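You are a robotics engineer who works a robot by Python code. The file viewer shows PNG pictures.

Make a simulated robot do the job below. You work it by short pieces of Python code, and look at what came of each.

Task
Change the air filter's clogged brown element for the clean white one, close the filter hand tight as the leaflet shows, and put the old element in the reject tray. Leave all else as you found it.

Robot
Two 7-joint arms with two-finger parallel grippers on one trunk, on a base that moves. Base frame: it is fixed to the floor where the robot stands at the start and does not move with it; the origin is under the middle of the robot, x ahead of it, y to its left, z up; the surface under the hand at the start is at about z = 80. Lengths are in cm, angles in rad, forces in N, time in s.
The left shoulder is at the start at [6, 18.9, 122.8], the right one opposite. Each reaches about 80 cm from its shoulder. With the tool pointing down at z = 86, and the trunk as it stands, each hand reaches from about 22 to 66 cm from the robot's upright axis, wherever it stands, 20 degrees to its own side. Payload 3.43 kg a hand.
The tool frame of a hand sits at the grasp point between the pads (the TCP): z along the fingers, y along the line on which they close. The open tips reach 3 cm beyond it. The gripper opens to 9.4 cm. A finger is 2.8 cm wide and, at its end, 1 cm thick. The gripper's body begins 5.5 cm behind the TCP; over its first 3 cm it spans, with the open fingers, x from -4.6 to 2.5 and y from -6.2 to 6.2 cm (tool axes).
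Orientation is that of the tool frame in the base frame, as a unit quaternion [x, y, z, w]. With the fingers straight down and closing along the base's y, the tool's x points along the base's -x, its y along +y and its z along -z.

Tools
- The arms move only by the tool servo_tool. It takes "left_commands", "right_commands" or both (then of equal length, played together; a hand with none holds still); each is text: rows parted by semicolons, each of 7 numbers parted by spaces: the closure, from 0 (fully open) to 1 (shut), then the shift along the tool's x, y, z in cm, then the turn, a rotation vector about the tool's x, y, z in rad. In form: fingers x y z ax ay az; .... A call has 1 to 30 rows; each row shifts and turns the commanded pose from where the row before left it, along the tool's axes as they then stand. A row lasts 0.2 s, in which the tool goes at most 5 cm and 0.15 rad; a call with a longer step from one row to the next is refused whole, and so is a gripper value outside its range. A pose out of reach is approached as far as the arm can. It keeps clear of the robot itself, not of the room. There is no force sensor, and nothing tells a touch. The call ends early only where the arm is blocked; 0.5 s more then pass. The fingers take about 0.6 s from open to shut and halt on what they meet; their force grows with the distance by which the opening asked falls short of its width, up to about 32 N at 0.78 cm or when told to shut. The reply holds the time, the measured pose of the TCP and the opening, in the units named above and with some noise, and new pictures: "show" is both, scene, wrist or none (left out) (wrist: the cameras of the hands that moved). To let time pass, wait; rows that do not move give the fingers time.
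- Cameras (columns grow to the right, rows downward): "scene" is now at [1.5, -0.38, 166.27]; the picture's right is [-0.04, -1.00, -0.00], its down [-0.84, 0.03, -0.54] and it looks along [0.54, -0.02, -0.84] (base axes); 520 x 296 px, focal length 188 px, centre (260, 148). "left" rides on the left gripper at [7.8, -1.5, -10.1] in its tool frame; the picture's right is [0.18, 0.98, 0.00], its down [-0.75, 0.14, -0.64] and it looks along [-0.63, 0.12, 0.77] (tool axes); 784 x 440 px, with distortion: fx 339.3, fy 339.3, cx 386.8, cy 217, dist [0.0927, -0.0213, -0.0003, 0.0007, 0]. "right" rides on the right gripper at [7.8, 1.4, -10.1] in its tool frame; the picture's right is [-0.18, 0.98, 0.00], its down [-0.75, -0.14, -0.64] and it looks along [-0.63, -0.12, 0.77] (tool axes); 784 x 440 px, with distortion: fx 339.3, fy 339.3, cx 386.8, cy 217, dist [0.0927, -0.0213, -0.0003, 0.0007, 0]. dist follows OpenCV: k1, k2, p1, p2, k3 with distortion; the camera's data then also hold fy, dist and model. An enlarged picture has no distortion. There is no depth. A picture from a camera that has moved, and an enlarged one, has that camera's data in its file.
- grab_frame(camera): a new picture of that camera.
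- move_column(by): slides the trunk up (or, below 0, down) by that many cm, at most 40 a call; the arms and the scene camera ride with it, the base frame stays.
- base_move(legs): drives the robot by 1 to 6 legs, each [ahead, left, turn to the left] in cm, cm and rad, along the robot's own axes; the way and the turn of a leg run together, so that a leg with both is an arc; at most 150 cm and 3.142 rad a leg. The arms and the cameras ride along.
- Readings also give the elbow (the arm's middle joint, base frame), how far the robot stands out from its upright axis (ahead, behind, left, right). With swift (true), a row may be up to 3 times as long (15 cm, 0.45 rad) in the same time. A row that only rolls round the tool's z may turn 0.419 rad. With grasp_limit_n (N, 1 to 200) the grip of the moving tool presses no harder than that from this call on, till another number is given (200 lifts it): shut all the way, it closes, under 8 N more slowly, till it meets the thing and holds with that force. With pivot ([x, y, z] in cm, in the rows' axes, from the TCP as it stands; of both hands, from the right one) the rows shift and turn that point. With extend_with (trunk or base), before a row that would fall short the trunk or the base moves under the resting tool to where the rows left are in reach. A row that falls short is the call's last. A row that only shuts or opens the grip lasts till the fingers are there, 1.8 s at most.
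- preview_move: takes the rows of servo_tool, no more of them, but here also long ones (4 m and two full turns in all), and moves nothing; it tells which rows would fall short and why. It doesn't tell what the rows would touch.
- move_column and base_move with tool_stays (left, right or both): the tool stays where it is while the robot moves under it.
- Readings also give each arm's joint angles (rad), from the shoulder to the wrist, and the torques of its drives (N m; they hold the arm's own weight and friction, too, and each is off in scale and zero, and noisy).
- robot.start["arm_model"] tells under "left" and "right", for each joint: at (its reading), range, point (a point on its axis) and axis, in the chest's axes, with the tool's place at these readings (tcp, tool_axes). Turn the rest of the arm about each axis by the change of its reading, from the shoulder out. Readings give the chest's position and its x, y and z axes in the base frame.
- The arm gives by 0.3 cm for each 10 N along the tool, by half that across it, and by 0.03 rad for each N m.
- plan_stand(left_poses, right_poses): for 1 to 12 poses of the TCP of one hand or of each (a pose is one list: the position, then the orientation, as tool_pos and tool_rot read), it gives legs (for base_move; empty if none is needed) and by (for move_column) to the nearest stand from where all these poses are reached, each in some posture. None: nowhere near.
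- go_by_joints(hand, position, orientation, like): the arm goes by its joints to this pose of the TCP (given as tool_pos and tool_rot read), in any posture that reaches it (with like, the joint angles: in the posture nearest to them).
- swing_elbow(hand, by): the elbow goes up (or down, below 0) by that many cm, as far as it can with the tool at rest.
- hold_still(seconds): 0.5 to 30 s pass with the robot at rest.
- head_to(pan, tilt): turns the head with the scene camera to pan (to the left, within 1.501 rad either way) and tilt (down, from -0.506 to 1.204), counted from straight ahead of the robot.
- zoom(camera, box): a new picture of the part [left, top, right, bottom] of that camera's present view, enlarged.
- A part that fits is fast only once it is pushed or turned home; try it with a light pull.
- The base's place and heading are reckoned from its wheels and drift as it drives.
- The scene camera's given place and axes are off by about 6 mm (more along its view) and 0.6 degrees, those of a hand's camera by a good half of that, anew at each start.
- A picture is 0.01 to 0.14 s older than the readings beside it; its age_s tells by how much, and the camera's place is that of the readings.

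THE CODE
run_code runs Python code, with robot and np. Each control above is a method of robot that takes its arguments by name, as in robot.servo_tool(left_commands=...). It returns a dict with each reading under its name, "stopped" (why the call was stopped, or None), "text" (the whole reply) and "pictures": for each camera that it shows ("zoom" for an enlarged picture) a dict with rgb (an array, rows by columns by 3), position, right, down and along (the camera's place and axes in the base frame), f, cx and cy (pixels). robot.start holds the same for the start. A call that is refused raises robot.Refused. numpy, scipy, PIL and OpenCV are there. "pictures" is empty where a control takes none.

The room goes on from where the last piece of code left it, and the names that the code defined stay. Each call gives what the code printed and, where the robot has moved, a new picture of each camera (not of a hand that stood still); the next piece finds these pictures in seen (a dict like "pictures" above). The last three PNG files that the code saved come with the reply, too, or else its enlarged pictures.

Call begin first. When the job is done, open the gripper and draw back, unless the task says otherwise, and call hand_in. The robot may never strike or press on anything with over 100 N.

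Request:
begin()

```text
The code runs in /workdir/runs/start0.
t: 0.0
left_tool_pos: [41.41, 0.69, 113.41]
left_tool_rot: [0.0, 1.0, 0.0, -0.001]
left_opening: 9.39
left_joint angles: [-0.473, 0.414, 0.094, 1.792, 0.0, 0.841, 0.473]
left_joint torques: [0.38, -12.82, -7.14, -3.45, -0.01, -0.03, -0.01]
left_elbow: [21.19, 10.92, 149.36]
right_tool_pos: [30.86, -27.62, 104.88]
right_tool_rot: [0.001, 1.0, -0.001, -0.001]
right_opening: 9.38
right_joint angles: [0.339, -0.009, 0.674, 2.073, 0.0, 0.403, -0.339]
right_joint torques: [0.12, -7.01, -7.32, -3.17, 0.0, 0.03, -0.06]
right_elbow: [17.33, -23.1, 148.99]
trunk travel left (down, up): [-80.0, 19.0]
robot x, y, heading: [-0.27, 0.13, 0.004]
stands out: [46.7, 23.0, 27.6, 33.8]
chest position: [0.1, -0.03, 122.71]
chest axes: [[1.0, 0.0, -0.0012], [0.0, 1.0, 0.0007], [0.0012, -0.0007, 1.0]]
head pan, tilt: [-0.035, 0.995]
at 0 s; pictures: scene, right, left
```

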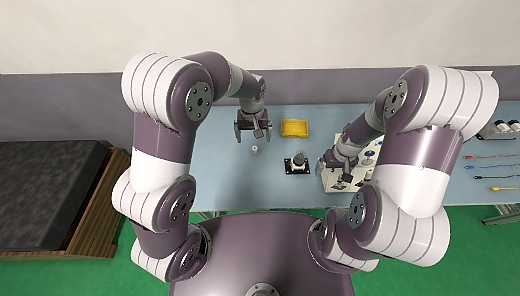

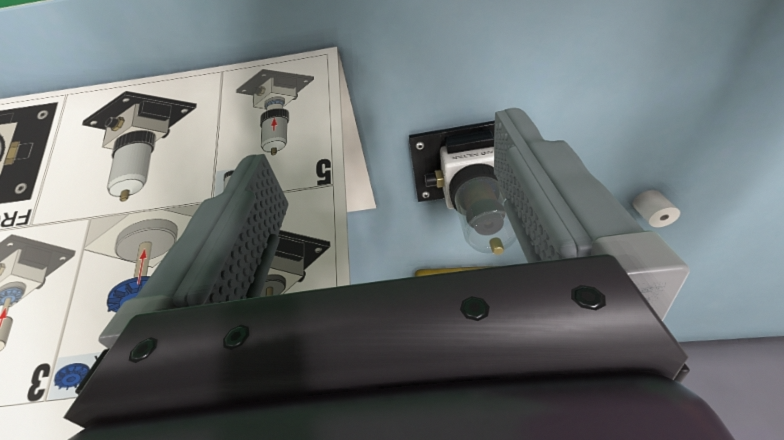

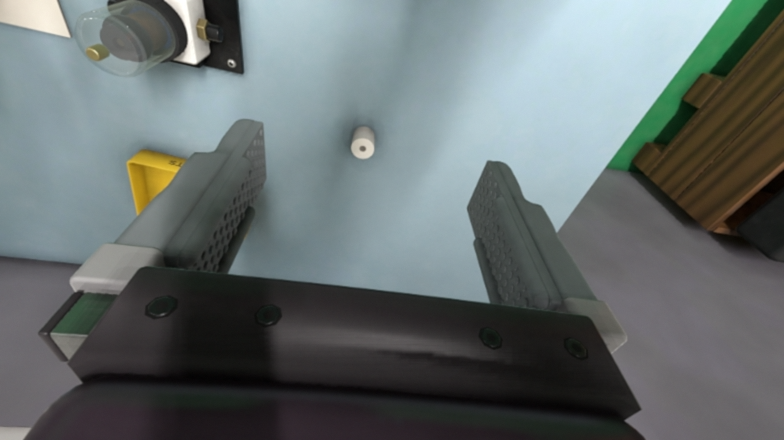

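```python
import pprint
print(robot.start.keys())
pprint.pprint(robot.start['arm_model'])
print(robot.start['text'])
z=robot.zoom(camera='scene',box=[230,100,400,200])
z=robot.zoom(camera='right',box=[0,30,400,300])
z=robot.zoom(camera='right',box=[380,90,560,280])
```

```text
dict_keys(['stopped', 'text', 't', 'left_tool_pos', 'left_tool_rot', 'left_opening', 'left_joint angles', 'left_joint torques', 'left_elbow', 'right_tool_pos', 'right_tool_rot', 'right_opening', 'right_joint angles', 'right_joint torques', 'right_elbow', 'trunk travel left (down, up)', 'robot x, y, heading', 'stands out', 'chest position', 'chest axes', 'head pan, tilt', 'pictures', 'arm_model'])
{'left': {'at': [-0.47246, 0.41382, 0.09477, 1.79176, 0.0, 0.84107, 0.47246],
          'axis': [[-0.0012, 0.0007, 1.0],
                   [0.4551, 0.8904, -0.0001],
                   [0.4551, 0.8904, -0.0001],
                   [0.4551, 0.8904, -0.0001],
                   [-0.6645, 0.3397, 0.6656],
                   [0.4551, 0.8904, -0.0001],
                   [-0.0011, 0.0007, 1.0]],
          'point': [[5.87, 18.97, -9.97],
                    [5.86, 18.97, 0.03],
                    [11.53, 16.08, 14.58],
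                    [21.09, 11.19, 26.77],
                    [28.9, 7.2, 23.6],
                    [41.12, 0.95, 11.35],
                    [41.13, 0.94, 4.35]],
          'range': [[-2.25147, 2.25147],
                    [-0.31416, 2.70526],
                    [-0.45379, 1.65806],
                    [0.03491, 2.56563],
                    [-2.86234, 2.86234],
                    [-2.00713, 0.95993],
                    [-3.00197, 3.00197]],
          'slides': [False, False, False, False, False, False, False],
          'tcp': [41.14, 0.94, -9.15],
          'tool_axes': [[-1.0, 0.0, -0.0011],
                        [0.0, 1.0, -0.0007],
                        [0.0011, -0.0007, -1.0]]},
 'right': {'at': [0.33772,
                  -0.00838,
                  0.67405,
                  2.0731,
                  0.00017,
                  0.40265,
                  -0.3379],
           'axis': [[0.0012, -0.0007, -1.0],
                    [0.3314, 0.9435, -0.0003],
                    [0.3314, 0.9435, -0.0003],
                    [0.3314, 0.9435, -0.0003],
                    [0.3709, -0.1306, -0.9194],
                    [0.3315, 0.9435, -0.0003],
                    [0.0013, -0.0007, -1.0]],
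           'point': [[5.87, -18.8, -9.94],
                     [5.86, -18.79, 0.06],
                     [5.71, -18.74, 15.94],
                     [17.52, -22.88, 26.3],
                     [23.74, -25.07, 19.7],
                     [30.56, -27.47, 2.79],
                     [30.57, -27.48, -4.21]],
           'range': [[-2.25147, 2.25147],
                     [-0.31416, 2.70526],
                     [-0.45379, 1.65806],
                     [0.03491, 2.56563],
                     [-2.86234, 2.86234],
                     [-2.00713, 0.95993],
                     [-3.00197, 3.00197]],
           'slides': [False, False, False, False, False, False, False],
           'tcp': [30.59, -27.49, -17.71],
           'tool_axes': [[-1.0, 0.0, -0.0013],
                         [0.0, 1.0, -0.0007],
                         [0.0013, -0.0007, -1.0]]}}
t: 0.0
left_tool_pos: [41.41, 0.69, 113.41]
left_tool_rot: [0.0, 1.0, 0.0, -0.001]
left_opening: 9.39
left_joint angles: [-0.473, 0.414, 0.094, 1.792, 0.0, 0.841, 0.473]
left_joint torques: [0.38, -12.82, -7.14, -3.45, -0.01, -0.03, -0.01]
left_elbow: [21.19, 10.92, 149.36]
right_tool_pos: [30.86, -27.62, 104.88]
right_tool_rot: [0.001, 1.0, -0.001, -0.001]
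right_opening: 9.38
right_joint angles: [0.339, -0.009, 0.674, 2.073, 0.0, 0.403, -0.339]
right_joint torques: [0.12, -7.01, -7.32, -3.17, 0.0, 0.03, -0.06]
right_elbow: [17.33, -23.1, 148.99]
trunk travel left (down, up): [-80.0, 19.0]
robot x, y, heading: [-0.27, 0.13, 0.004]
stands out: [46.7, 23.0, 27.6, 33.8]
chest position: [0.1, -0.03, 122.71]
chest axes: [[1.0, 0.0, -0.0012], [0.0, 1.0, 0.0007], [0.0012, -0.0007, 1.0]]
head pan, tilt: [-0.035, 0.995]
at 0 s; pictures: 002_zoom.png, 003_zoom.png, 004_zoom.png
```

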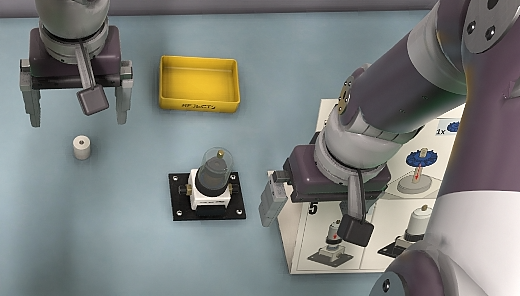

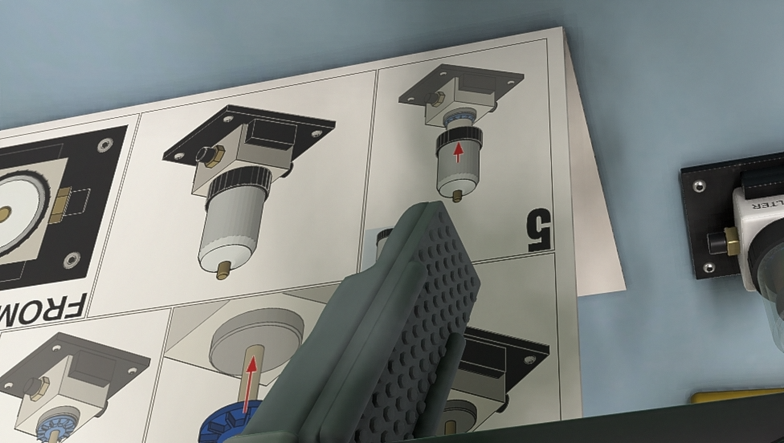

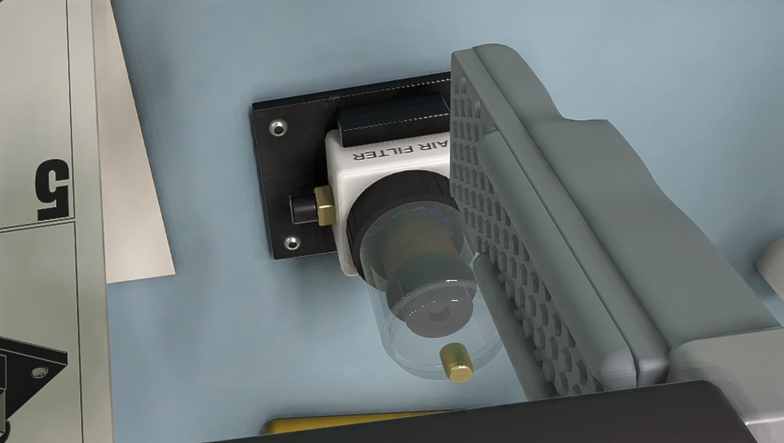

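```python
from scipy.spatial.transform import Rotation as R, Slerp
from PIL import Image
import cv2, time
state=dict(robot.start)
def upd(r):
    for k,v in r.items():
        if k not in('pictures','text'): state[k]=v
    return r
grip={'left':0.0,'right':0.0}
def pose(h):
    return np.array(state[h+'_tool_pos'],float), R.from_quat(state[h+'_tool_rot'])
DOWN=R.from_quat([0,1,0,0])
def down(yaw): return R.from_euler('z',yaw)*DOWN
def rows_to(p0,r0,p1,r1,g,step=4.0,astep=0.14,nmin=1):
    p0=np.array(p0,float);p1=np.array(p1,float)
    d=np.linalg.norm(p1-p0); rv=(r0.inv()*r1).as_rotvec(); a=np.linalg.norm(rv)
    n=int(max(nmin,np.ceil(d/step),np.ceil(a/astep)))
    rows=[];r=r0
    for i in range(n):
        s=r.inv().apply((p1-p0)/n)
        rows.append([g,*s,*(rv/n)])
        r=r*R.from_rotvec(rv/n)
    return rows
def fmt(rows): return '; '.join(' '.join('%.5f'%x for x in r) for r in rows)
def show_state(h):
    p,r=pose(h)
    print(h,'pos',p,'rv',np.round((r*DOWN.inv()).as_rotvec(),3),'open',state[h+'_opening'],'q',state[h+'_joint angles'],'tq',state[h+'_joint torques'],'t',state['t'])
def send(h,rows,**kw):
    r=None
    for i in range(0,len(rows),30):
        r=upd(robot.servo_tool(**{h+'_commands':fmt(rows[i:i+30])},**kw))
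        if r['stopped']:
            print('STOPPED',r['stopped']);break
    return r
def goto(h,p=None,r=None,g=None,step=4.0,astep=0.14,quiet=False,**kw):
    p0,r0=pose(h)
    if p is None:p=p0
    if r is None:r=r0
    if g is not None: grip[h]=g
    res=send(h,rows_to(p0,r0,p,r,grip[h],step,astep),**kw)
    if not quiet: show_state(h)
    return res
def preview(h,p,r):
    p0,r0=pose(h)
    print(robot.preview_move(**{h+'_commands':fmt(rows_to(p0,r0,p,r,grip[h],100,3))})['text'])
def save(pic,name): Image.fromarray(pic['rgb']).save(name)
r=goto('right',[28,-52,118],DOWN)
print(r['text'])
```

```text
right pos [ 27.91 -51.91 117.7 ] rv [0.004 0.    0.002] open 9.38 q [0.986, 0.291, 0.215, 1.67, 0.003, 0.965, -0.99] tq [-0.05, -10.49, -8.41, -5.07, 0.01, 0.1, -0.05] t 3.0
t: 3.0
left_tool_pos: [41.41, 0.65, 113.46]
left_tool_rot: [0.0, 1.0, 0.0, -0.001]
left_opening: 9.39
left_joint angles: [-0.471, 0.375, 0.192, 1.742, 0.0, 0.834, 0.471]
left_joint torques: [0.66, -12.14, -7.03, -3.18, 0.0, 0.03, -0.03]
left_elbow: [21.42, 11.06, 149.79]
right_tool_pos: [27.91, -51.91, 117.7]
right_tool_rot: [-0.001, 1.0, 0.002, 0.0]
right_opening: 9.38
right_joint angles: [0.986, 0.291, 0.215, 1.67, 0.003, 0.965, -0.99]
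right_joint torques: [-0.05, -10.49, -8.41, -5.07, 0.01, 0.1, -0.05]
right_elbow: [14.33, -31.81, 150.88]
right joints allow a turn about the tool's z of: [4.014, -1.92]
trunk travel left (down, up): [-80.8, 18.2]
robot x, y, heading: [-0.27, 0.13, 0.004]
stands out: [46.7, 23.0, 27.5, 58.2]
chest position: [0.04, -0.18, 123.37]
chest axes: [[1.0, 0.0, -0.0011], [0.0, 1.0, 0.0014], [0.0011, -0.0014, 1.0]]
head pan, tilt: [-0.035, 0.995]
at 3 s; pictures: scene, right
```

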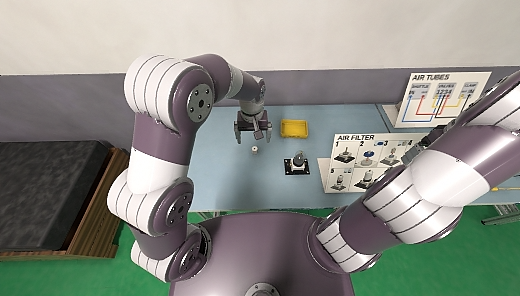

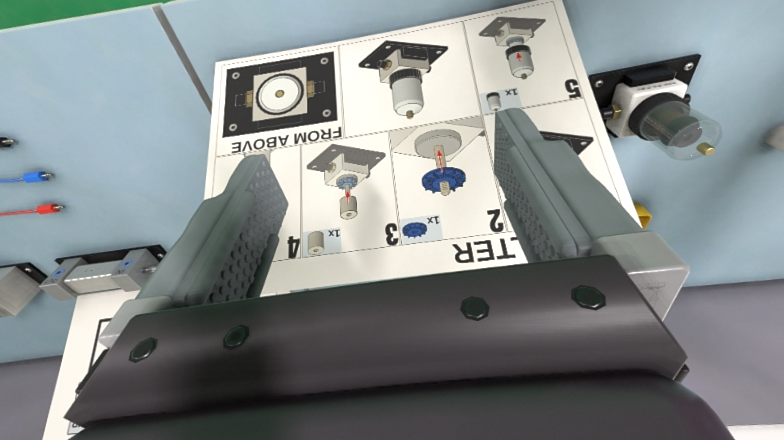

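```python
def zsave(cam,box,name,rot=False):
    z=robot.zoom(camera=cam,box=box)['pictures']['zoom']
    im=Image.fromarray(z['rgb'])
    if rot: im=im.rotate(180)
    im.save(name); return z
zsave('scene',[315,125,435,200],'a.png')
zsave('right',[280,110,520,270],'b.png',True)
zsave('right',[200,0,590,170],'c.png',True)
```

```text
at 3 s; pictures: a.png, b.png, c.png
```

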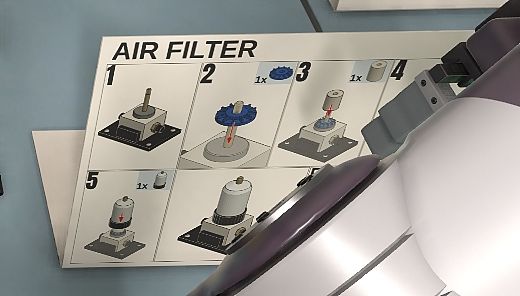

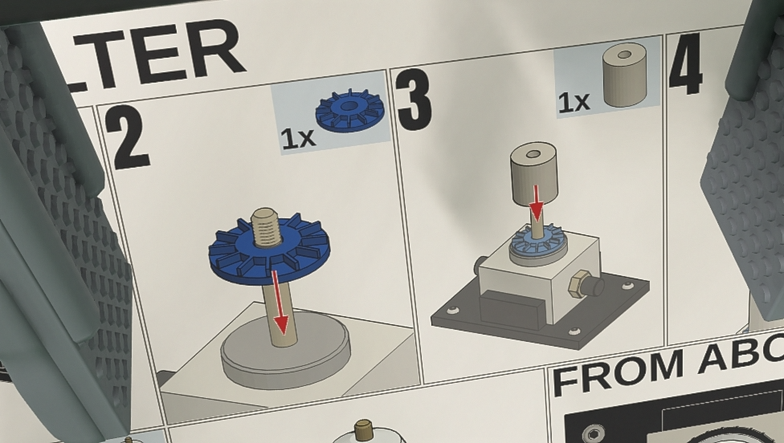

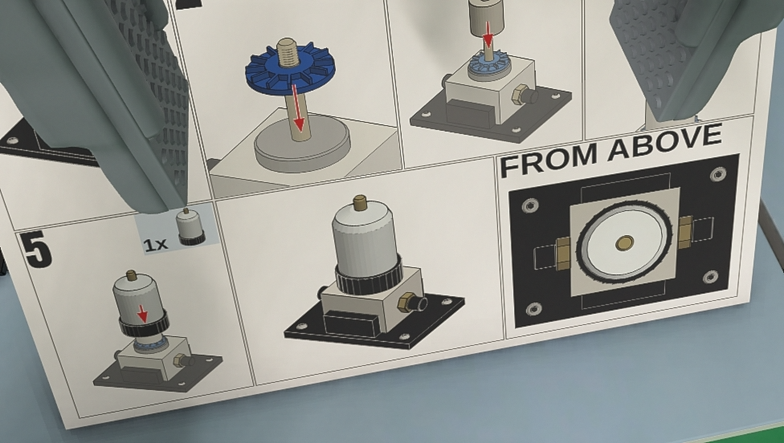

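```python
goto('right',[30,-61,120],DOWN)
save(robot.grab_frame(camera='right')['pictures']['right'],'a.png')
zsave('right',[290,110,520,270],'b.png',True)
```

```text
right pos [ 28.16 -52.83 118.17] rv [0.002 0.    0.002] open 9.38 q [0.997, 0.333, 0.173, 1.66, 0.003, 0.974, -0.998] tq [0.06, -11.31, -8.81, -4.91, 0.0, 0.08, -0.04] t 4.9
at 5 s; pictures: scene, right, a.png, b.png
```

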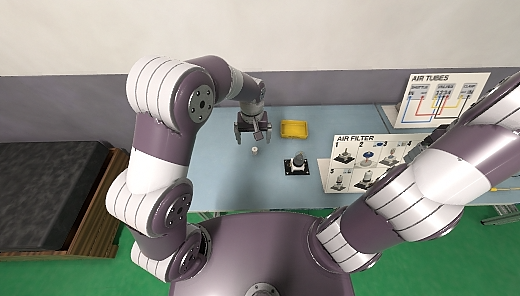

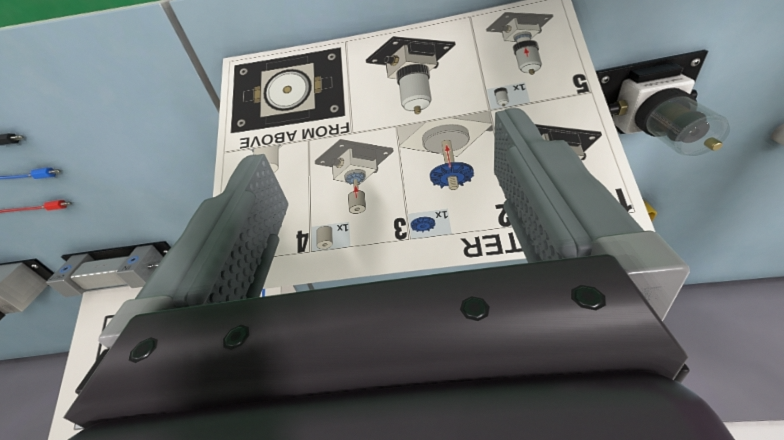

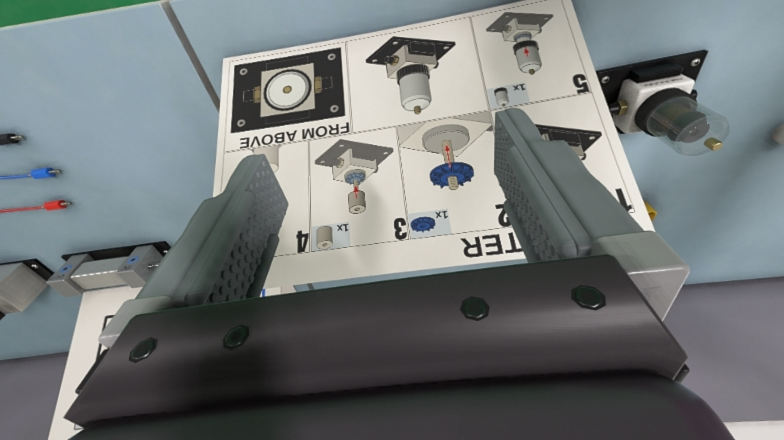

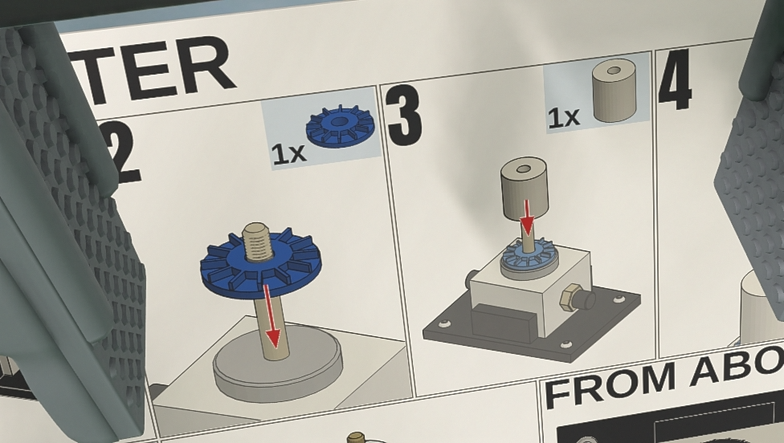

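```python
def send(h,rows,**kw):
    r=None
    for i in range(0,len(rows),30):
        r=upd(robot.servo_tool(**{h+'_commands':fmt(rows[i:i+30])},**kw))
        extra=[l for l in r['text'].split('\n') if not any(l.startswith(s) for s in('t:','left_','right_','trunk','robot x','stands','chest','head pan','right joints','left joints'))]
        if extra: print('MSG',extra)
        if r['stopped']:
            print('STOPPED',r['stopped']);break
    return r
goto('right',[29,-60,114],DOWN)
zsave('right',[290,90,520,270],'b.png',True)
```

```text
right pos [ 28.96 -59.81 113.61] rv [-0.008 -0.01   0.004] open 9.38 q [1.063, 0.604, 0.11, 1.454, 0.003, 0.96, -1.066] tq [-0.25, -14.11, -9.26, -4.75, -0.03, -0.08, -0.02] t 6.2
at 6 s; pictures: scene, right, b.png
```

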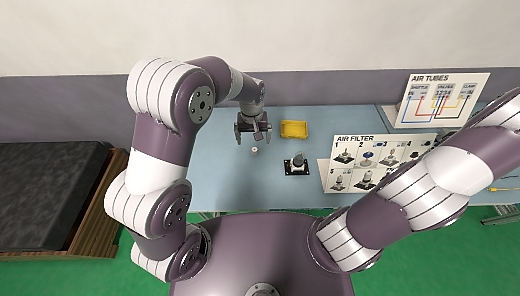

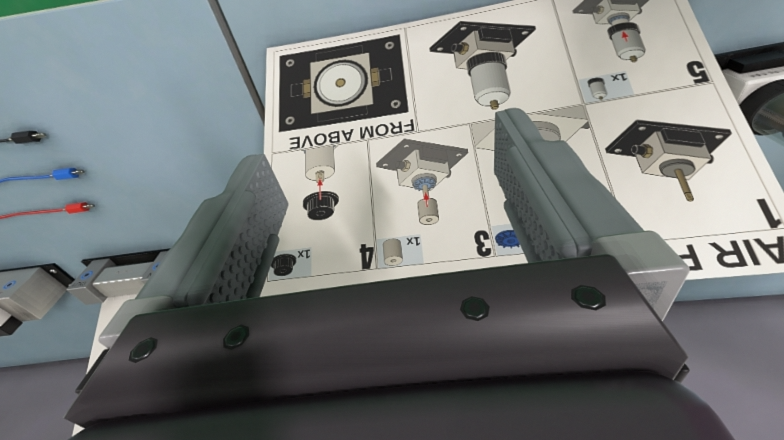

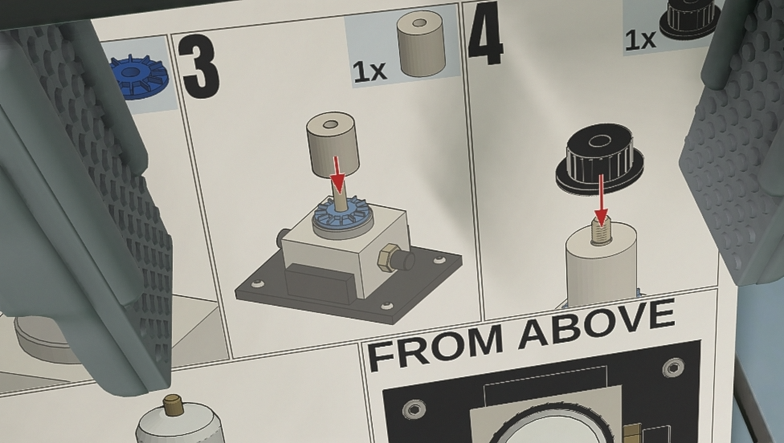

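```python
def ray(pic,u,v):
    if 'dist' in pic and pic['dist'] is not None:
        K=np.array([[pic['f'],0,pic['cx']],[0,pic.get('fy',pic['f']),pic['cy']],[0,0,1.]])
        x,y=cv2.undistortPoints(np.array([[[u,v]]],float),K,np.array(pic['dist'],float))[0,0]
    else:
        x,y=(u-pic['cx'])/pic['f'],(v-pic['cy'])/pic['f']
    d=x*np.array(pic['right'])+y*np.array(pic['down'])+np.array(pic['along'])
    return np.array(pic['position'],float),d/np.linalg.norm(d)
def onz(pic,u,v,z):
    o,d=ray(pic,u,v); return o+d*(z-o[2])/d[2]
def tri(obs):
    A=np.zeros((3,3));b=np.zeros(3);rs=[]
    for pic,u,v in obs:
        o,d=ray(pic,u,v);M=np.eye(3)-np.outer(d,d);A+=M;b+=M@o;rs.append((o,M))
    p=np.linalg.solve(A,b)
    return np.round(p,2),[round(float(np.linalg.norm(M@(p-o))),2) for o,M in rs]
S=robot.start['pictures']
print({k:v for k,v in S['right'].items() if k!='rgb'})
print('brass top',tri([(S['right'],498,249),(S['left'],93,54),(S['scene'],301.8,150.3)]))
print('white top',tri([(S['right'],663,216),(S['left'],362.5,149),(S['scene'],256.5,148)]))
print('screw',tri([(S['left'],232,63),(S['scene'],288.3,161)]))
print('leaflet top left',tri([(seen['right'],786,280),(seen['scene'],337,133.5)]))
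print('leaflet bottom left',tri([(S['right'],337,47),(seen['scene'],325,193)]))
print('leaflet back left',tri([(S['right'],376,208),(seen['scene'],318,158)]))
for u,v in[(283,119),(307,120),(308,135),(282,134)]: print(onz(seen['scene'],u,v,83))
```

```text
{'position': array([ 23.1 , -26.08, 114.83]), 'right': array([1.847e-01, 9.828e-01, 6.000e-04]), 'down': array([ 0.7534, -0.142 ,  0.6421]), 'along': array([ 0.6311, -0.1181, -0.7667]), 'f': 339.3, 'cx': 386.8, 'cy': 217.0, 'fy': 339.3, 'dist': array([ 0.0927, -0.0213, -0.0003,  0.0007,  0.    ]), 'model': 'radial', 'age_s': 0.018}
brass top (array([ 45.34, -20.77,  94.8 ]), [0.46, 0.26, 0.43])
white top (array([ 5.485e+01, -6.000e-02,  8.380e+01]), [0.43, 0.37, 0.3])
screw (array([ 49.9 , -17.25,  77.82]), [0.05, 0.05])
leaflet top left (array([ 47.  , -33.51, 106.08]), [0.07, 0.07])
leaflet bottom left (array([ 30.16, -31.64,  82.83]), [0.1, 0.1])
leaflet back left (array([ 49.92, -32.7 ,  80.54]), [0.35, 0.35])
[ 76.10364793 -16.69988588  83.        ]
[ 74.80278143 -30.81491079  83.        ]
[ 63.77138553 -29.48388807  83.        ]
[ 64.99940967 -15.00665748  83.        ]
at 6 s; pictures: none, as the robot has not moved
```

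```python
goto('left',[42,12,108],DOWN)
goto('right',[29,-24,113],DOWN)
goto('right',[45.3,-20.8,103],DOWN)
shots=[]
def shot(cam,box=None,name=None):
    r=upd(robot.grab_frame(camera=cam) if box is None else robot.zoom(camera=cam,box=box))
    pic=r['pictures'][cam if box is None else 'zoom']
    pic=dict(pic); pic['cam']=cam; pic['box']=box
    if cam!='scene':
        pic['tp']=np.array(state[cam+'_tool_pos']); pic['tq']=np.array(state[cam+'_tool_rot'])
    shots.append(pic)
    if name: save(pic,name)
    return pic
r=robot.grab_frame(camera='right'); print(r.keys()); print(r['text'])
p=shot('right',[270,40,510,240],'a.png'); print({k:v for k,v in p.items() if k!='rgb'})
```

```text
left pos [ 42.06  12.11 108.  ] rv [0.    0.002 0.   ] open 9.39 q [-0.178, 0.33, 0.377, 1.824, 0.0, 0.613, 0.18] tq [0.28, -12.04, -7.09, -2.77, -0.03, 0.0, 0.02] t 8.3
right pos [ 29.42 -24.44 113.61] rv [ 0.01   0.012 -0.01 ] open 9.38 q [0.232, -0.077, 0.33, 2.292, 0.009, 0.611, -0.23] tq [0.3, -5.79, -6.37, -3.65, 0.05, 0.0, -0.05] t 10.7
right pos [ 45.44 -20.47 103.15] rv [0.006 0.    0.002] open 9.38 q [0.044, 0.515, 0.351, 1.73, 0.01, 0.541, -0.052] tq [0.11, -12.67, -8.46, -3.38, 0.04, -0.08, -0.06] t 12.8
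dict_keys(['stopped', 'text', 'taken', 'pictures'])
taken
{'position': array([ 37.6 , -19.1 , 113.17]), 'right': array([0.1813, 0.9834, 0.005 ]), 'down': array([ 0.7519, -0.1419,  0.6438]), 'along': array([ 0.6339, -0.113 , -0.7652]), 'f': 767.7, 'cx': 385.0, 'cy': 391.2, 'age_s': 0.027, 'cam': 'right', 'box': [270, 40, 510, 240], 'tp': array([ 45.44, -20.47, 103.15]), 'tq': array([-0.001,  1.   ,  0.003,  0.   ])}
at 13 s; pictures: scene, right, left, a.png
```

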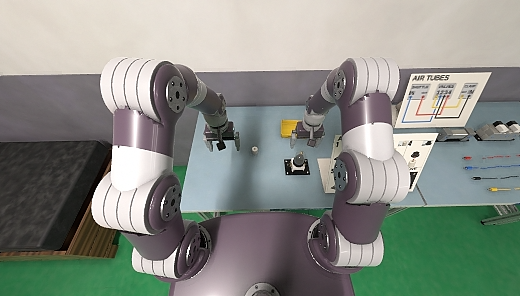

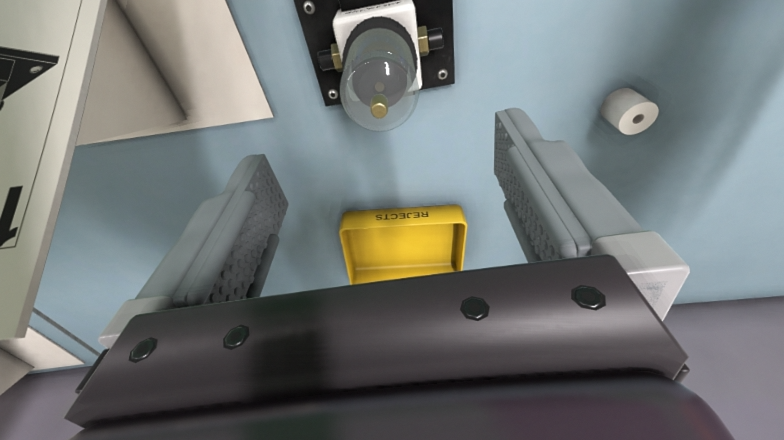

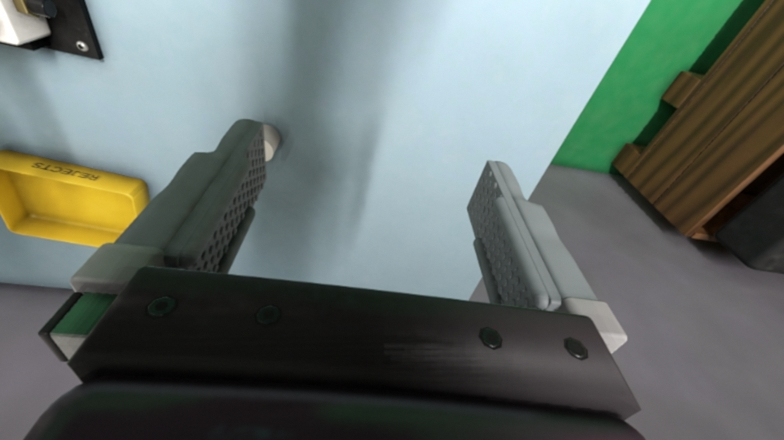

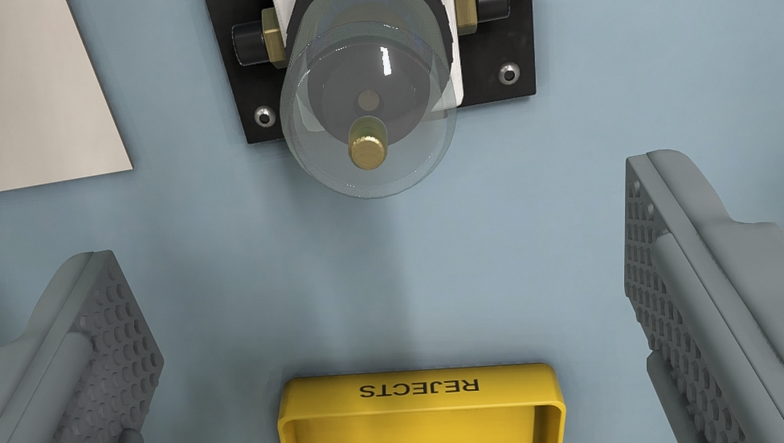

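```python
def settle(h,s=0.5):
    upd(robot.hold_still(seconds=s)); show_state(h)
settle('right');settle('right');settle('right')
goto('right',[45.3,-20.8,103],DOWN); settle('right')
goto('right',[45.3,-20.8,103],DOWN); settle('right')
send('right',[[0,0,0,0,0,0,0]]); show_state('right')
```

```text
right pos [ 45.43 -20.47 103.15] rv [0.006 0.    0.002] open 9.38 q [0.044, 0.515, 0.351, 1.73, 0.009, 0.541, -0.052] tq [0.1, -12.44, -8.62, -3.63, 0.01, -0.02, -0.05] t 13.3
right pos [ 45.42 -20.47 103.15] rv [0.006 0.    0.002] open 9.38 q [0.044, 0.515, 0.351, 1.73, 0.009, 0.541, -0.052] tq [0.1, -12.16, -8.61, -3.77, 0.01, 0.01, -0.05] t 13.8
right pos [ 45.41 -20.47 103.15] rv [0.006 0.    0.002] open 9.38 q [0.044, 0.515, 0.351, 1.73, 0.009, 0.541, -0.052] tq [0.11, -12.27, -8.6, -3.61, 0.03, 0.02, -0.04] t 14.3
right pos [ 45.14 -20.82 103.06] rv [-0.006 -0.004  0.002] open 9.38 q [0.047, 0.51, 0.356, 1.74, -0.007, 0.532, -0.042] tq [0.16, -12.55, -8.37, -3.46, 0.01, -0.05, -0.06] t 15.5
right pos [ 45.15 -20.82 103.07] rv [-0.006 -0.004  0.002] open 9.38 q [0.047, 0.51, 0.356, 1.74, -0.007, 0.534, -0.042] tq [-0.03, -12.27, -8.46, -3.68, 0.02, -0.01, -0.04] t 16.0
right pos [ 45.2  -20.88 102.8 ] rv [-0.006 -0.004  0.002] open 9.38 q [0.047, 0.515, 0.356, 1.735, -0.007, 0.534, -0.042] tq [-0.55, -12.42, -8.61, -3.73, 0.01, 0.07, -0.03] t 16.7
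right pos [ 45.22 -20.83 102.83] rv [-0.006 -0.004  0.002] open 9.38 q [0.045, 0.515, 0.354, 1.733, -0.007, 0.536, -0.04] tq [0.08, -12.42, -8.59, -3.68, 0.01, -0.01, -0.07] t 17.2
right pos [ 45.21 -20.83 102.83] rv [-0.006 -0.004  0.002] open 9.38 q [0.045, 0.515, 0.354, 1.733, -0.007, 0.536, -0.04] tq [0.04, -12.26, -8.58, -3.65, -0.02, 0.03, -0.06] t 17.4
at 17 s; pictures: scene
```

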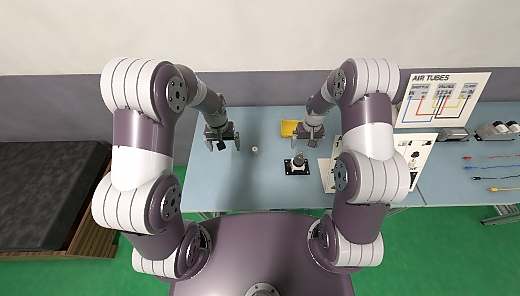

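```python
def brief(h):
    p,r=pose(h); print(h,np.round(p,2),np.round((r*DOWN.inv()).as_rotvec(),3),'open',state[h+'_opening'],'t',state['t'])
for i in range(8):
    send('right',[[0,0,0.06,0,0,0,0]]); brief('right')
for i in range(8):
    send('right',[[0,0,-0.06,0,0,0,0]]); brief('right')
for i in range(5):
    send('right',[[0,0,0,0,-0.004,0,0]]); brief('right')
for i in range(5):
    send('right',[[0,0,0,0,0.004,0,0]]); brief('right')
```

```text
right [ 45.18 -20.64 102.81] [-0.006 -0.004  0.002] open 9.38 t 17.9
right [ 45.18 -20.63 102.81] [-0.006 -0.004  0.002] open 9.38 t 18.2
right [ 45.22 -20.68 102.94] [-0.006 -0.004  0.002] open 9.38 t 18.6
right [ 45.1  -20.49 103.03] [-0.006 -0.004  0.002] open 9.38 t 19.2
right [ 45.1  -20.49 103.03] [-0.006 -0.004  0.002] open 9.38 t 19.5
right [ 45.1  -20.5  102.97] [-0.006 -0.004  0.002] open 9.38 t 19.9
right [ 45.11 -20.36 102.82] [-0.006 -0.004  0.002] open 9.38 t 20.5
right [ 45.1  -20.28 102.88] [-0.006 -0.004  0.002] open 9.38 t 21.2
right [ 45.18 -20.37 102.91] [-0.006 -0.004  0.002] open 9.38 t 21.6
right [ 45.18 -20.37 102.9 ] [-0.006 -0.004  0.002] open 9.38 t 21.9
right [ 45.2  -20.4  102.86] [-0.006 -0.004  0.002] open 9.38 t 22.3
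right [ 45.21 -20.4  102.86] [-0.006 -0.004  0.002] open 9.38 t 22.6
right [ 45.12 -20.66 102.76] [-0.006 -0.004  0.002] open 9.38 t 23.3
right [ 45.17 -20.67 102.89] [-0.006 -0.004  0.002] open 9.38 t 23.8
right [ 45.16 -20.67 102.9 ] [-0.006 -0.004  0.002] open 9.38 t 24.1
right [ 45.16 -20.68 102.9 ] [-0.006 -0.004  0.002] open 9.38 t 24.5
right [ 45.18 -20.72 102.92] [0.006 0.    0.   ] open 9.38 t 25.0
right [ 45.09 -20.71 102.9 ] [0.006 0.    0.002] open 9.38 t 25.2
right [ 45.1  -20.76 102.91] [0.014 0.    0.002] open 9.38 t 25.7
right [ 45.1  -20.76 102.91] [0.014 0.    0.002] open 9.38 t 26.0
right [ 45.1  -20.76 102.91] [0.014 0.    0.002] open 9.38 t 26.3
right [ 45.1  -20.76 102.91] [0.014 0.    0.002] open 9.38 t 26.6
right [ 45.1  -20.76 102.91] [0.014 0.    0.002] open 9.38 t 26.9
right [ 45.11 -20.75 102.92] [0.006 0.002 0.   ] open 9.38 t 27.4
right [ 45.12 -20.74 102.92] [0.006 0.002 0.004] open 9.38 t 27.6
right [ 45.12 -20.76 102.93] [-0.002  0.004  0.002] open 9.38 t 28.2
at 28 s; pictures: scene
```

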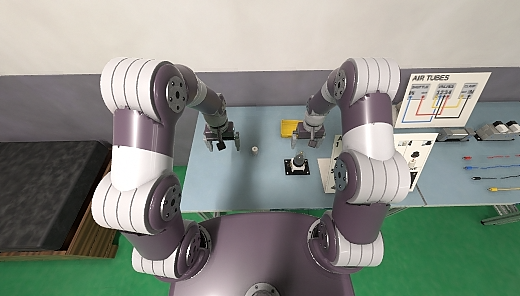

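```python
cmd={'right':[np.array([45.15,-20.78,102.9]),R.from_rotvec([-0.002,0,0.002])*DOWN],'left':list(pose('left'))}
def goto(h,p=None,r=None,g=None,step=4.0,astep=0.14,quiet=False,nmin=1,**kw):
    p0,r0=cmd[h]
    p=p0.copy() if p is None else np.array(p,float)
    if r is None:r=r0
    if g is not None: grip[h]=g
    res=send(h,rows_to(p0,r0,p,r,grip[h],step,astep,nmin),**kw)
    cmd[h]=[p,r]
    pm,rm=pose(h)
    e=pm-p; er=(rm*r.inv()).as_rotvec()
    if not quiet: print(h,'at',np.round(pm,2),'err',np.round(e,2),np.round(er,3),'open',state[h+'_opening'],'tq',state[h+'_joint torques'],'t',state['t'])
    if np.linalg.norm(e)>1.2 or np.linalg.norm(er)>0.06: print('!!! big error',h,e,er,state[h+'_joint angles'])
    return res
def resync(h): cmd[h]=list(pose(h))
F=np.array([45.3,-20.8])
cal=[]
for yaw,back,z in [(0,4,103),(0,1,98),(-0.8,4,103),(-1.6,4,103),(-1.6,1,98),(-2.3,4,103),(-2.9,1,98),(-2.9,4,103)]:
    c=np.array([np.cos(np.pi+yaw),np.sin(np.pi+yaw)])
    goto('right',[*(F+back*c),z],down(yaw))
    upd(robot.hold_still(seconds=0.5))
    cal.append(shot('right',[220,0,560,220]))
def sheet(ims,name,cols=2,scale=1.0):
    ims=[i['rgb'] if isinstance(i,dict) else i for i in ims]
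    h=max(i.shape[0] for i in ims);w=max(i.shape[1] for i in ims)
    rows=(len(ims)+cols-1)//cols
    out=np.zeros((rows*h,cols*w,3),np.uint8)
    for k,i in enumerate(ims): out[k//cols*h:k//cols*h+i.shape[0],k%cols*w:k%cols*w+i.shape[1]]=i
    if scale!=1: out=cv2.resize(out,None,fx=scale,fy=scale,interpolation=cv2.INTER_CUBIC)
    Image.fromarray(out).save(name)
sheet(cal[:4],'a.png');sheet(cal[4:],'b.png')
```

```text
right at [ 41.14 -20.96 103.06] err [-0.16 -0.16  0.06] [-0.002  0.004  0.002] open 9.38 tq [-0.05, -10.45, -8.12, -3.62, 0.01, 0.08, -0.05] t 29.4
right at [ 44.17 -20.78  98.01] err [-0.13  0.02  0.01] [-0.002  0.004  0.002] open 9.38 tq [0.04, -12.68, -8.07, -2.95, 0.04, 0.01, -0.07] t 30.7
right at [ 42.49 -17.96 102.93] err [-0.02 -0.03 -0.07] [-0.002 -0.004 -0.004] open 9.38 tq [0.14, -11.01, -8.17, -3.66, 0.01, -0.05, -0.07] t 33.4
right at [ 45.44 -16.74 103.09] err [0.02 0.06 0.09] [ 0.003  0.006 -0.002] open 9.38 tq [-0.2, -12.72, -8.47, -3.48, 0.07, -0.09, -0.08] t 35.5
right at [ 45.29 -19.61  97.98] err [-0.04  0.19 -0.02] [0.004 0.001 0.001] open 9.38 tq [-0.42, -12.94, -8.47, -3.33, -0.07, -0.08, -0.03] t 37.0
right at [ 48.03 -17.73 102.94] err [ 0.06  0.09 -0.06] [ 0.002 -0.005 -0.007] open 9.38 tq [-0.09, -12.92, -8.87, -3.92, 0.05, -0.1, -0.12] t 38.9
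right at [ 46.23 -20.6   98.07] err [-0.04 -0.04  0.07] [ 0.002  0.002 -0.005] open 9.38 tq [0.07, -13.28, -8.41, -3.21, -0.06, -0.05, -0.12] t 40.9
right at [ 49.09 -19.76 103.  ] err [-0.09  0.08  0.  ] [-0.002  0.002  0.001] open 9.38 tq [0.49, -13.32, -9.42, -4.53, 0.07, -0.01, -0.1] t 42.2
at 43 s; pictures: scene, right, a.png, b.png
```

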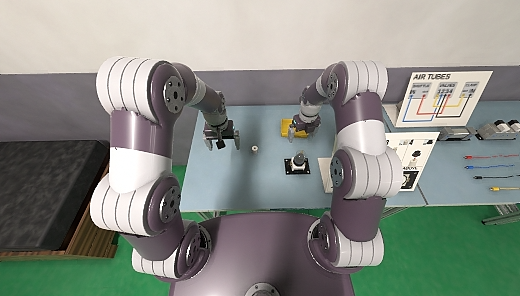

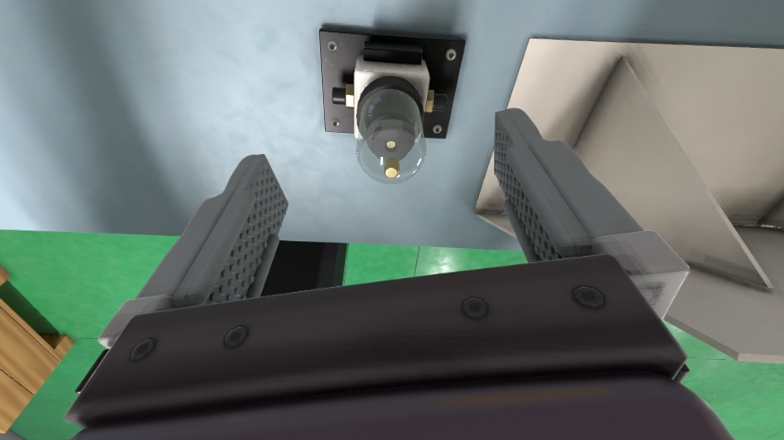

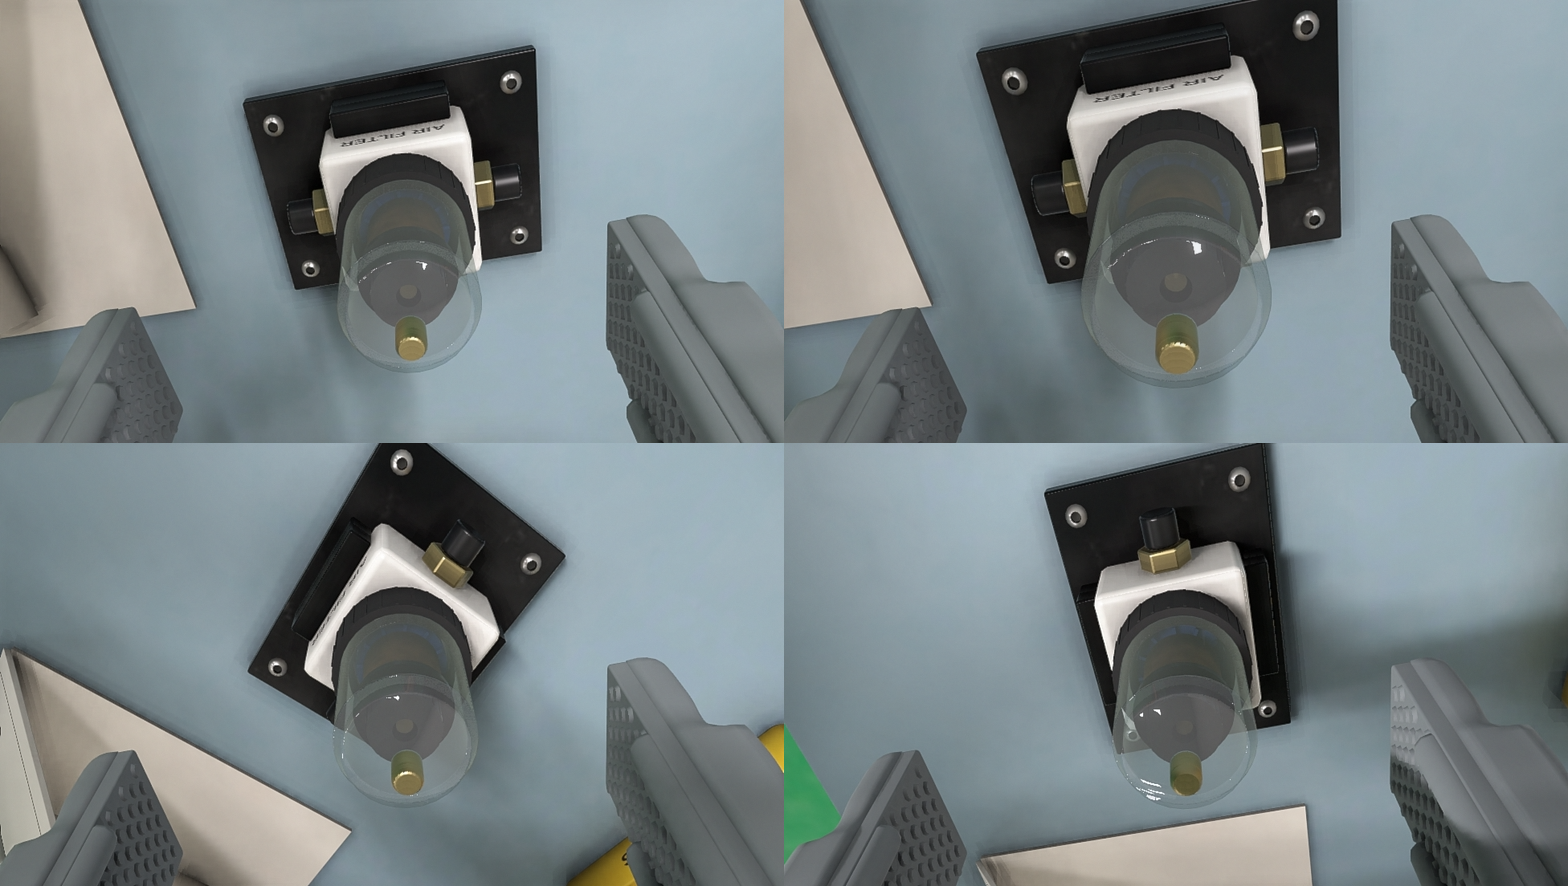

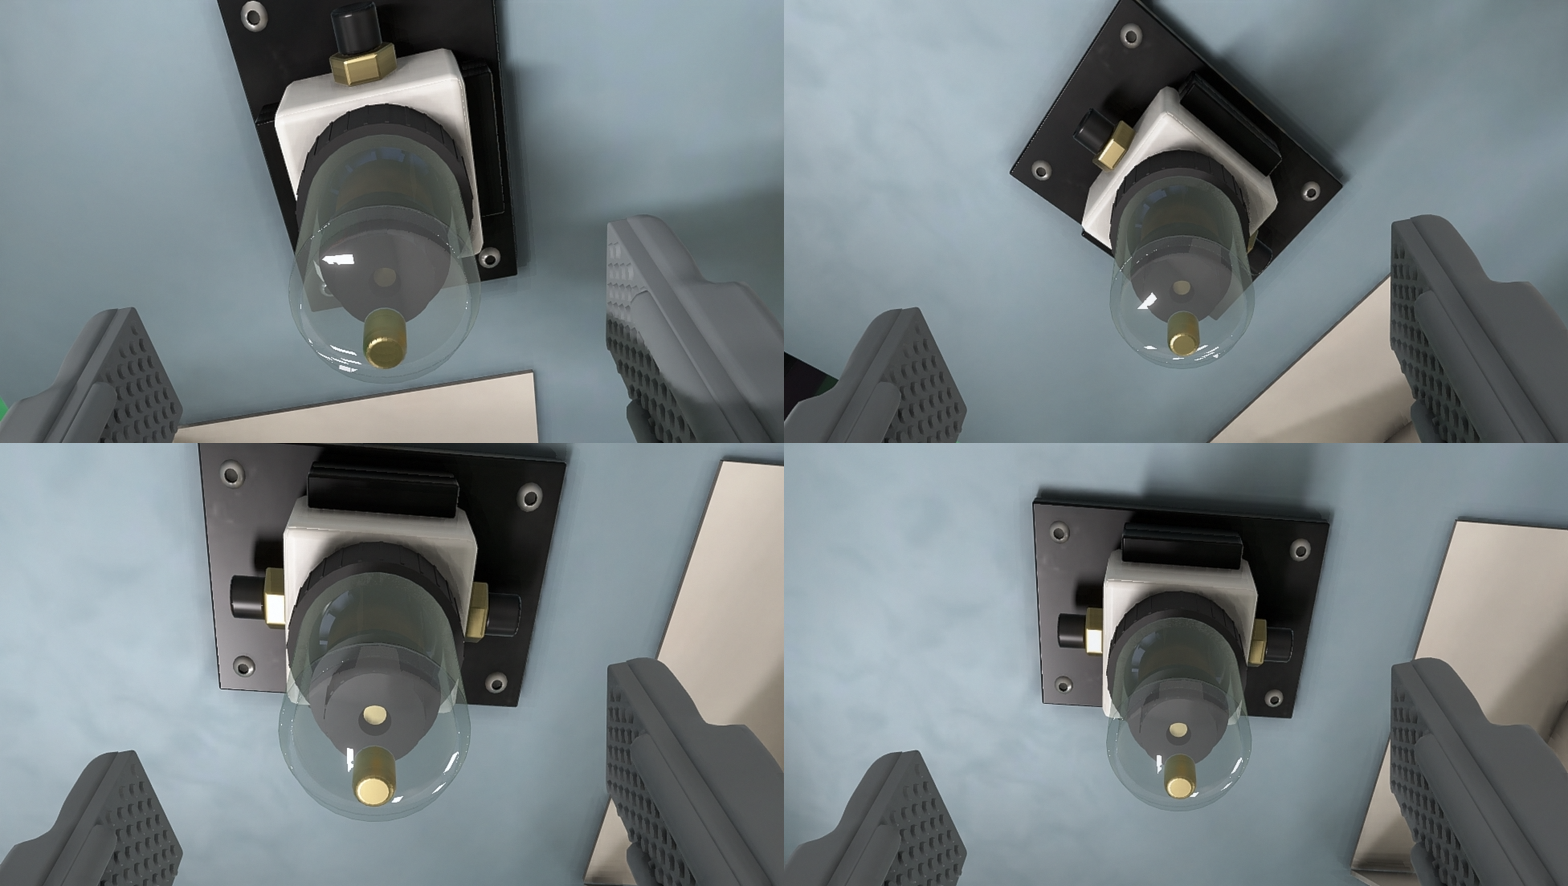

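```python
from scipy.optimize import least_squares
obs=[dict(A=(273,126),B=(511,83),C=(518.5,235.5),D=(310,268.5),N=(411.5,347),S=(407,291)),
dict(A=(230,81),B=(522,26),C=(530.5,218),D=(281,259),N=(394,357),S=(392,282)),
dict(B=(402,19),C=(531,121),A=(277,224),N=(407.5,337),S=(404,283)),
dict(B=(292,73),C=(455.5,36.5),D=(483,266),N=(402,339),S=(400.5,284)),
dict(B=(254,17),D=(490,258),N=(384.5,351),S=(385,277)),
dict(C=(347.5,36),B=(257,170),D=(527.5,191),N=(399.5,343),S=(398,288)),
dict(C=(231.5,31),D=(531,54),A=(497,240),B=(243.5,222),N=(373.5,348),S=(375,272)),
dict(C=(275,89),D=(517.5,107),A=(490,256),B=(280,243),N=(396,344),S=(394.5,287))]
corr={'right':np.zeros(6),'left':np.zeros(6),'scene':np.zeros(6)}
def camRT(pic,c=None):
    if c is None: c=corr[pic['cam']]
    M=np.array([pic['right'],pic['down'],pic['along']],float).T
    M=R.from_matrix(M).as_matrix()
    return M@R.from_rotvec(c[:3]).as_matrix(), np.array(pic['position'],float)+M@c[3:]
def proj(pic,P,c=None):
    M,o=camRT(pic,c); q=(np.atleast_2d(P)-o)@M
    x=q[:,0]/q[:,2];y=q[:,1]/q[:,2]
    if pic.get('dist') is not None:
        k1,k2,p1,p2,k3=pic['dist'];r2=x*x+y*y;s=1+k1*r2+k2*r2**2
        x,y=x*s+2*p1*x*y+p2*(r2+2*x*x),y*s+p1*(r2+2*y*y)+2*p2*x*y
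    return np.stack([pic['f']*x+pic['cx'],pic['f']*y+pic['cy']],1)
def ray(pic,u,v):
    if pic.get('dist') is not None:
        K=np.array([[pic['f'],0,pic['cx']],[0,pic.get('fy',pic['f']),pic['cy']],[0,0,1.]])
        x,y=cv2.undistortPoints(np.array([[[u,v]]],float),K,np.array(pic['dist'],float))[0,0]
    else: x,y=(u-pic['cx'])/pic['f'],(v-pic['cy'])/pic['f']
    M,o=camRT(pic); d=M@np.array([x,y,1.])
    return o,d/np.linalg.norm(d)
names='ABCDNS'
P0=np.array([tri([(cal[i],*o[n]) for i,o in enumerate(obs) if n in o])[0] for n in names]);print(P0)
def res(x):
    c=x[:6];P=x[6:].reshape(-1,3);out=[]
    for i,o in enumerate(obs):
        for n,uv in o.items(): out+=list(proj(cal[i],P[names.index(n)],c)[0]-uv)
    return np.r_[out,c[:3]/0.006,c[3:]/0.35]
s=least_squares(res,np.r_[np.zeros(6),P0.ravel()])
print(np.round(s.x[:6],4));print(np.round(s.x[6:].reshape(-1,3),2));print(np.round(s.fun,1), np.sqrt(np.mean(s.fun**2)))
cov=np.linalg.inv(s.jac.T@s.jac);print(np.round(np.sqrt(np.diag(cov)),3))
PT=dict(zip(names,s.x[6:].reshape(-1,3)));print(np.mean([PT[k] for k in 'ABCD'],0))
```

```text
[[ 41.68 -25.66  80.52]
 [ 41.8  -15.2   80.48]
 [ 48.73 -15.32  80.48]
 [ 48.57 -25.69  80.4 ]
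 [ 45.17 -20.42  94.45]
 [ 45.18 -20.45  90.82]]
[ 0.0005 -0.0028  0.0116  0.2907  0.268  -0.0781]
[[ 41.78 -25.53  81.15]
 [ 42.06 -15.27  81.1 ]
 [ 48.87 -15.46  81.13]
 [ 48.62 -25.7   81.1 ]
 [ 45.32 -20.45  94.93]
 [ 45.34 -20.47  91.34]]
[-0.9 -1.8 -1.3 -1.9 -0.9 -1.3 -0.6 -1.3 -0.6 -2.6  0.1 -2.2  1.3  0.8
  1.   1.  -0.1  0.7  0.8 -0.5  1.1 -0.9  0.6  0.1  0.2 -0.5  0.9 -0.4
  0.2  1.1  0.7  1.9  0.9 -0.   0.4 -0.6  0.2 -0.6  1.2  0.3 -0.4  0.5
 -0.3  0.2  1.   0.3  0.3  1.3  0.5  2.5  0.5  2.2  0.6  1.7  1.2  1.5
 -0.1  2.4 -0.   2.   0.2  1.2 -0.4 -1.  -0.6 -1.7  0.1 -0.  -0.4  1.
 -1.2 -2.6 -0.5 -1.4 -0.4  0.6 -1.5 -0.3 -0.   0.2 -1.  -0.8 -2.  -0.6
 -1.2 -0.4  0.1 -0.5  1.9  0.8  0.8 -0.2] 1.083907616574518
[0.002 0.002 0.003 0.034 0.23  0.268 0.042 0.049 0.447 0.033 0.053 0.442
 0.043 0.045 0.441 0.034 0.056 0.448 0.011 0.011 0.37  0.012 0.012 0.383]
[ 45.33368644 -20.48772269  81.12174358]
at 43 s; pictures: none, as the robot has not moved
```

```python
corr['right']=s.x[:6].copy()
F=np.array([45.33,-20.47])
goto('right',[41.3,-20.5,104],down(0))
for p,rv in [([40,-20.5,99],[0,-0.5,0]),([41,-16,101],[-0.45,-0.1,0]),([41,-14,101],[-0.45,-0.1,0])][:2]:
    goto('right',p,R.from_rotvec(rv)*DOWN)
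    upd(robot.hold_still(seconds=0.5))
    cal.append(shot('right',[200,0,600,270]))
goto('right',[41.3,-20.5,106],down(0))
sheet(cal[8:],'a.png')
def look(h,campos,target,up_tool_x=True):
    # tool pose that puts the hand camera at campos, looking at target, tool y level
    sgn=1 if h=='right' else -1
    ct=np.array([7.8,1.4*sgn,-10.1]); al=np.array([-0.63,-0.12*sgn,0.77]); al/=np.linalg.norm(al)
    d=np.array(target,float)-campos; d/=np.linalg.norm(d)
    yaw=np.arctan2(d[1],d[0])
    f=lambda x:(R.from_euler('z',x[0])*R.from_euler('y',x[1])*DOWN)
    x=least_squares(lambda x:f(x).apply(al)-d,[yaw,-0.3]).x
    r=f(x); return np.array(campos)-r.apply(ct),r
pl,rl=look('left',np.array([42,12,101.]),[*F,90]);print(pl,(rl*DOWN.inv()).as_euler('yxz'))
preview('left',pl,rl)
```

```text
right at [ 41.28 -20.57 103.94] err [-0.02 -0.07 -0.06] [0.006 0.002 0.   ] open 9.38 tq [0.1, -10.22, -8.42, -3.72, -0.04, 0.08, -0.04] t 47.2
right at [ 39.95 -20.61  99.12] err [-0.05 -0.11  0.12] [ 0.003  0.005 -0.005] open 9.38 tq [0.46, -9.17, -6.46, -1.73, -0.03, -0.66, -0.09] t 49.1
right at [ 40.99 -16.05 100.97] err [-0.01 -0.05 -0.03] [ 0.002  0.003 -0.003] open 9.38 tq [0.29, -12.67, -6.34, -2.2, -0.2, -0.39, -0.03] t 51.1
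MSG ['right hand out of reach, approached as far as the arm can: row 4 (row 4: joint 5 at its end (1 is at the shoulder); short by 1.7 cm and 0.122 rad)']
right at [ 41.23 -19.19 104.76] err [-0.07  1.31 -1.24] [-0.116 -0.026 -0.004] open 9.38 tq [-0.19, -10.85, -6.55, -3.51, -0.12, -0.13, -0.03] t 52.7
!!! big error right [-0.07  1.31 -1.24] [-0.11609517 -0.02602133 -0.00400328] [-0.061, 0.668, -0.215, 2.244, 2.861, -0.44, -2.819]
[4.31064490e+01 6.47638984e-03 9.65568973e+01] [-0.55757036  0.         -1.59530227]
every row is in reach
at 53 s; pictures: scene, right, a.png
```

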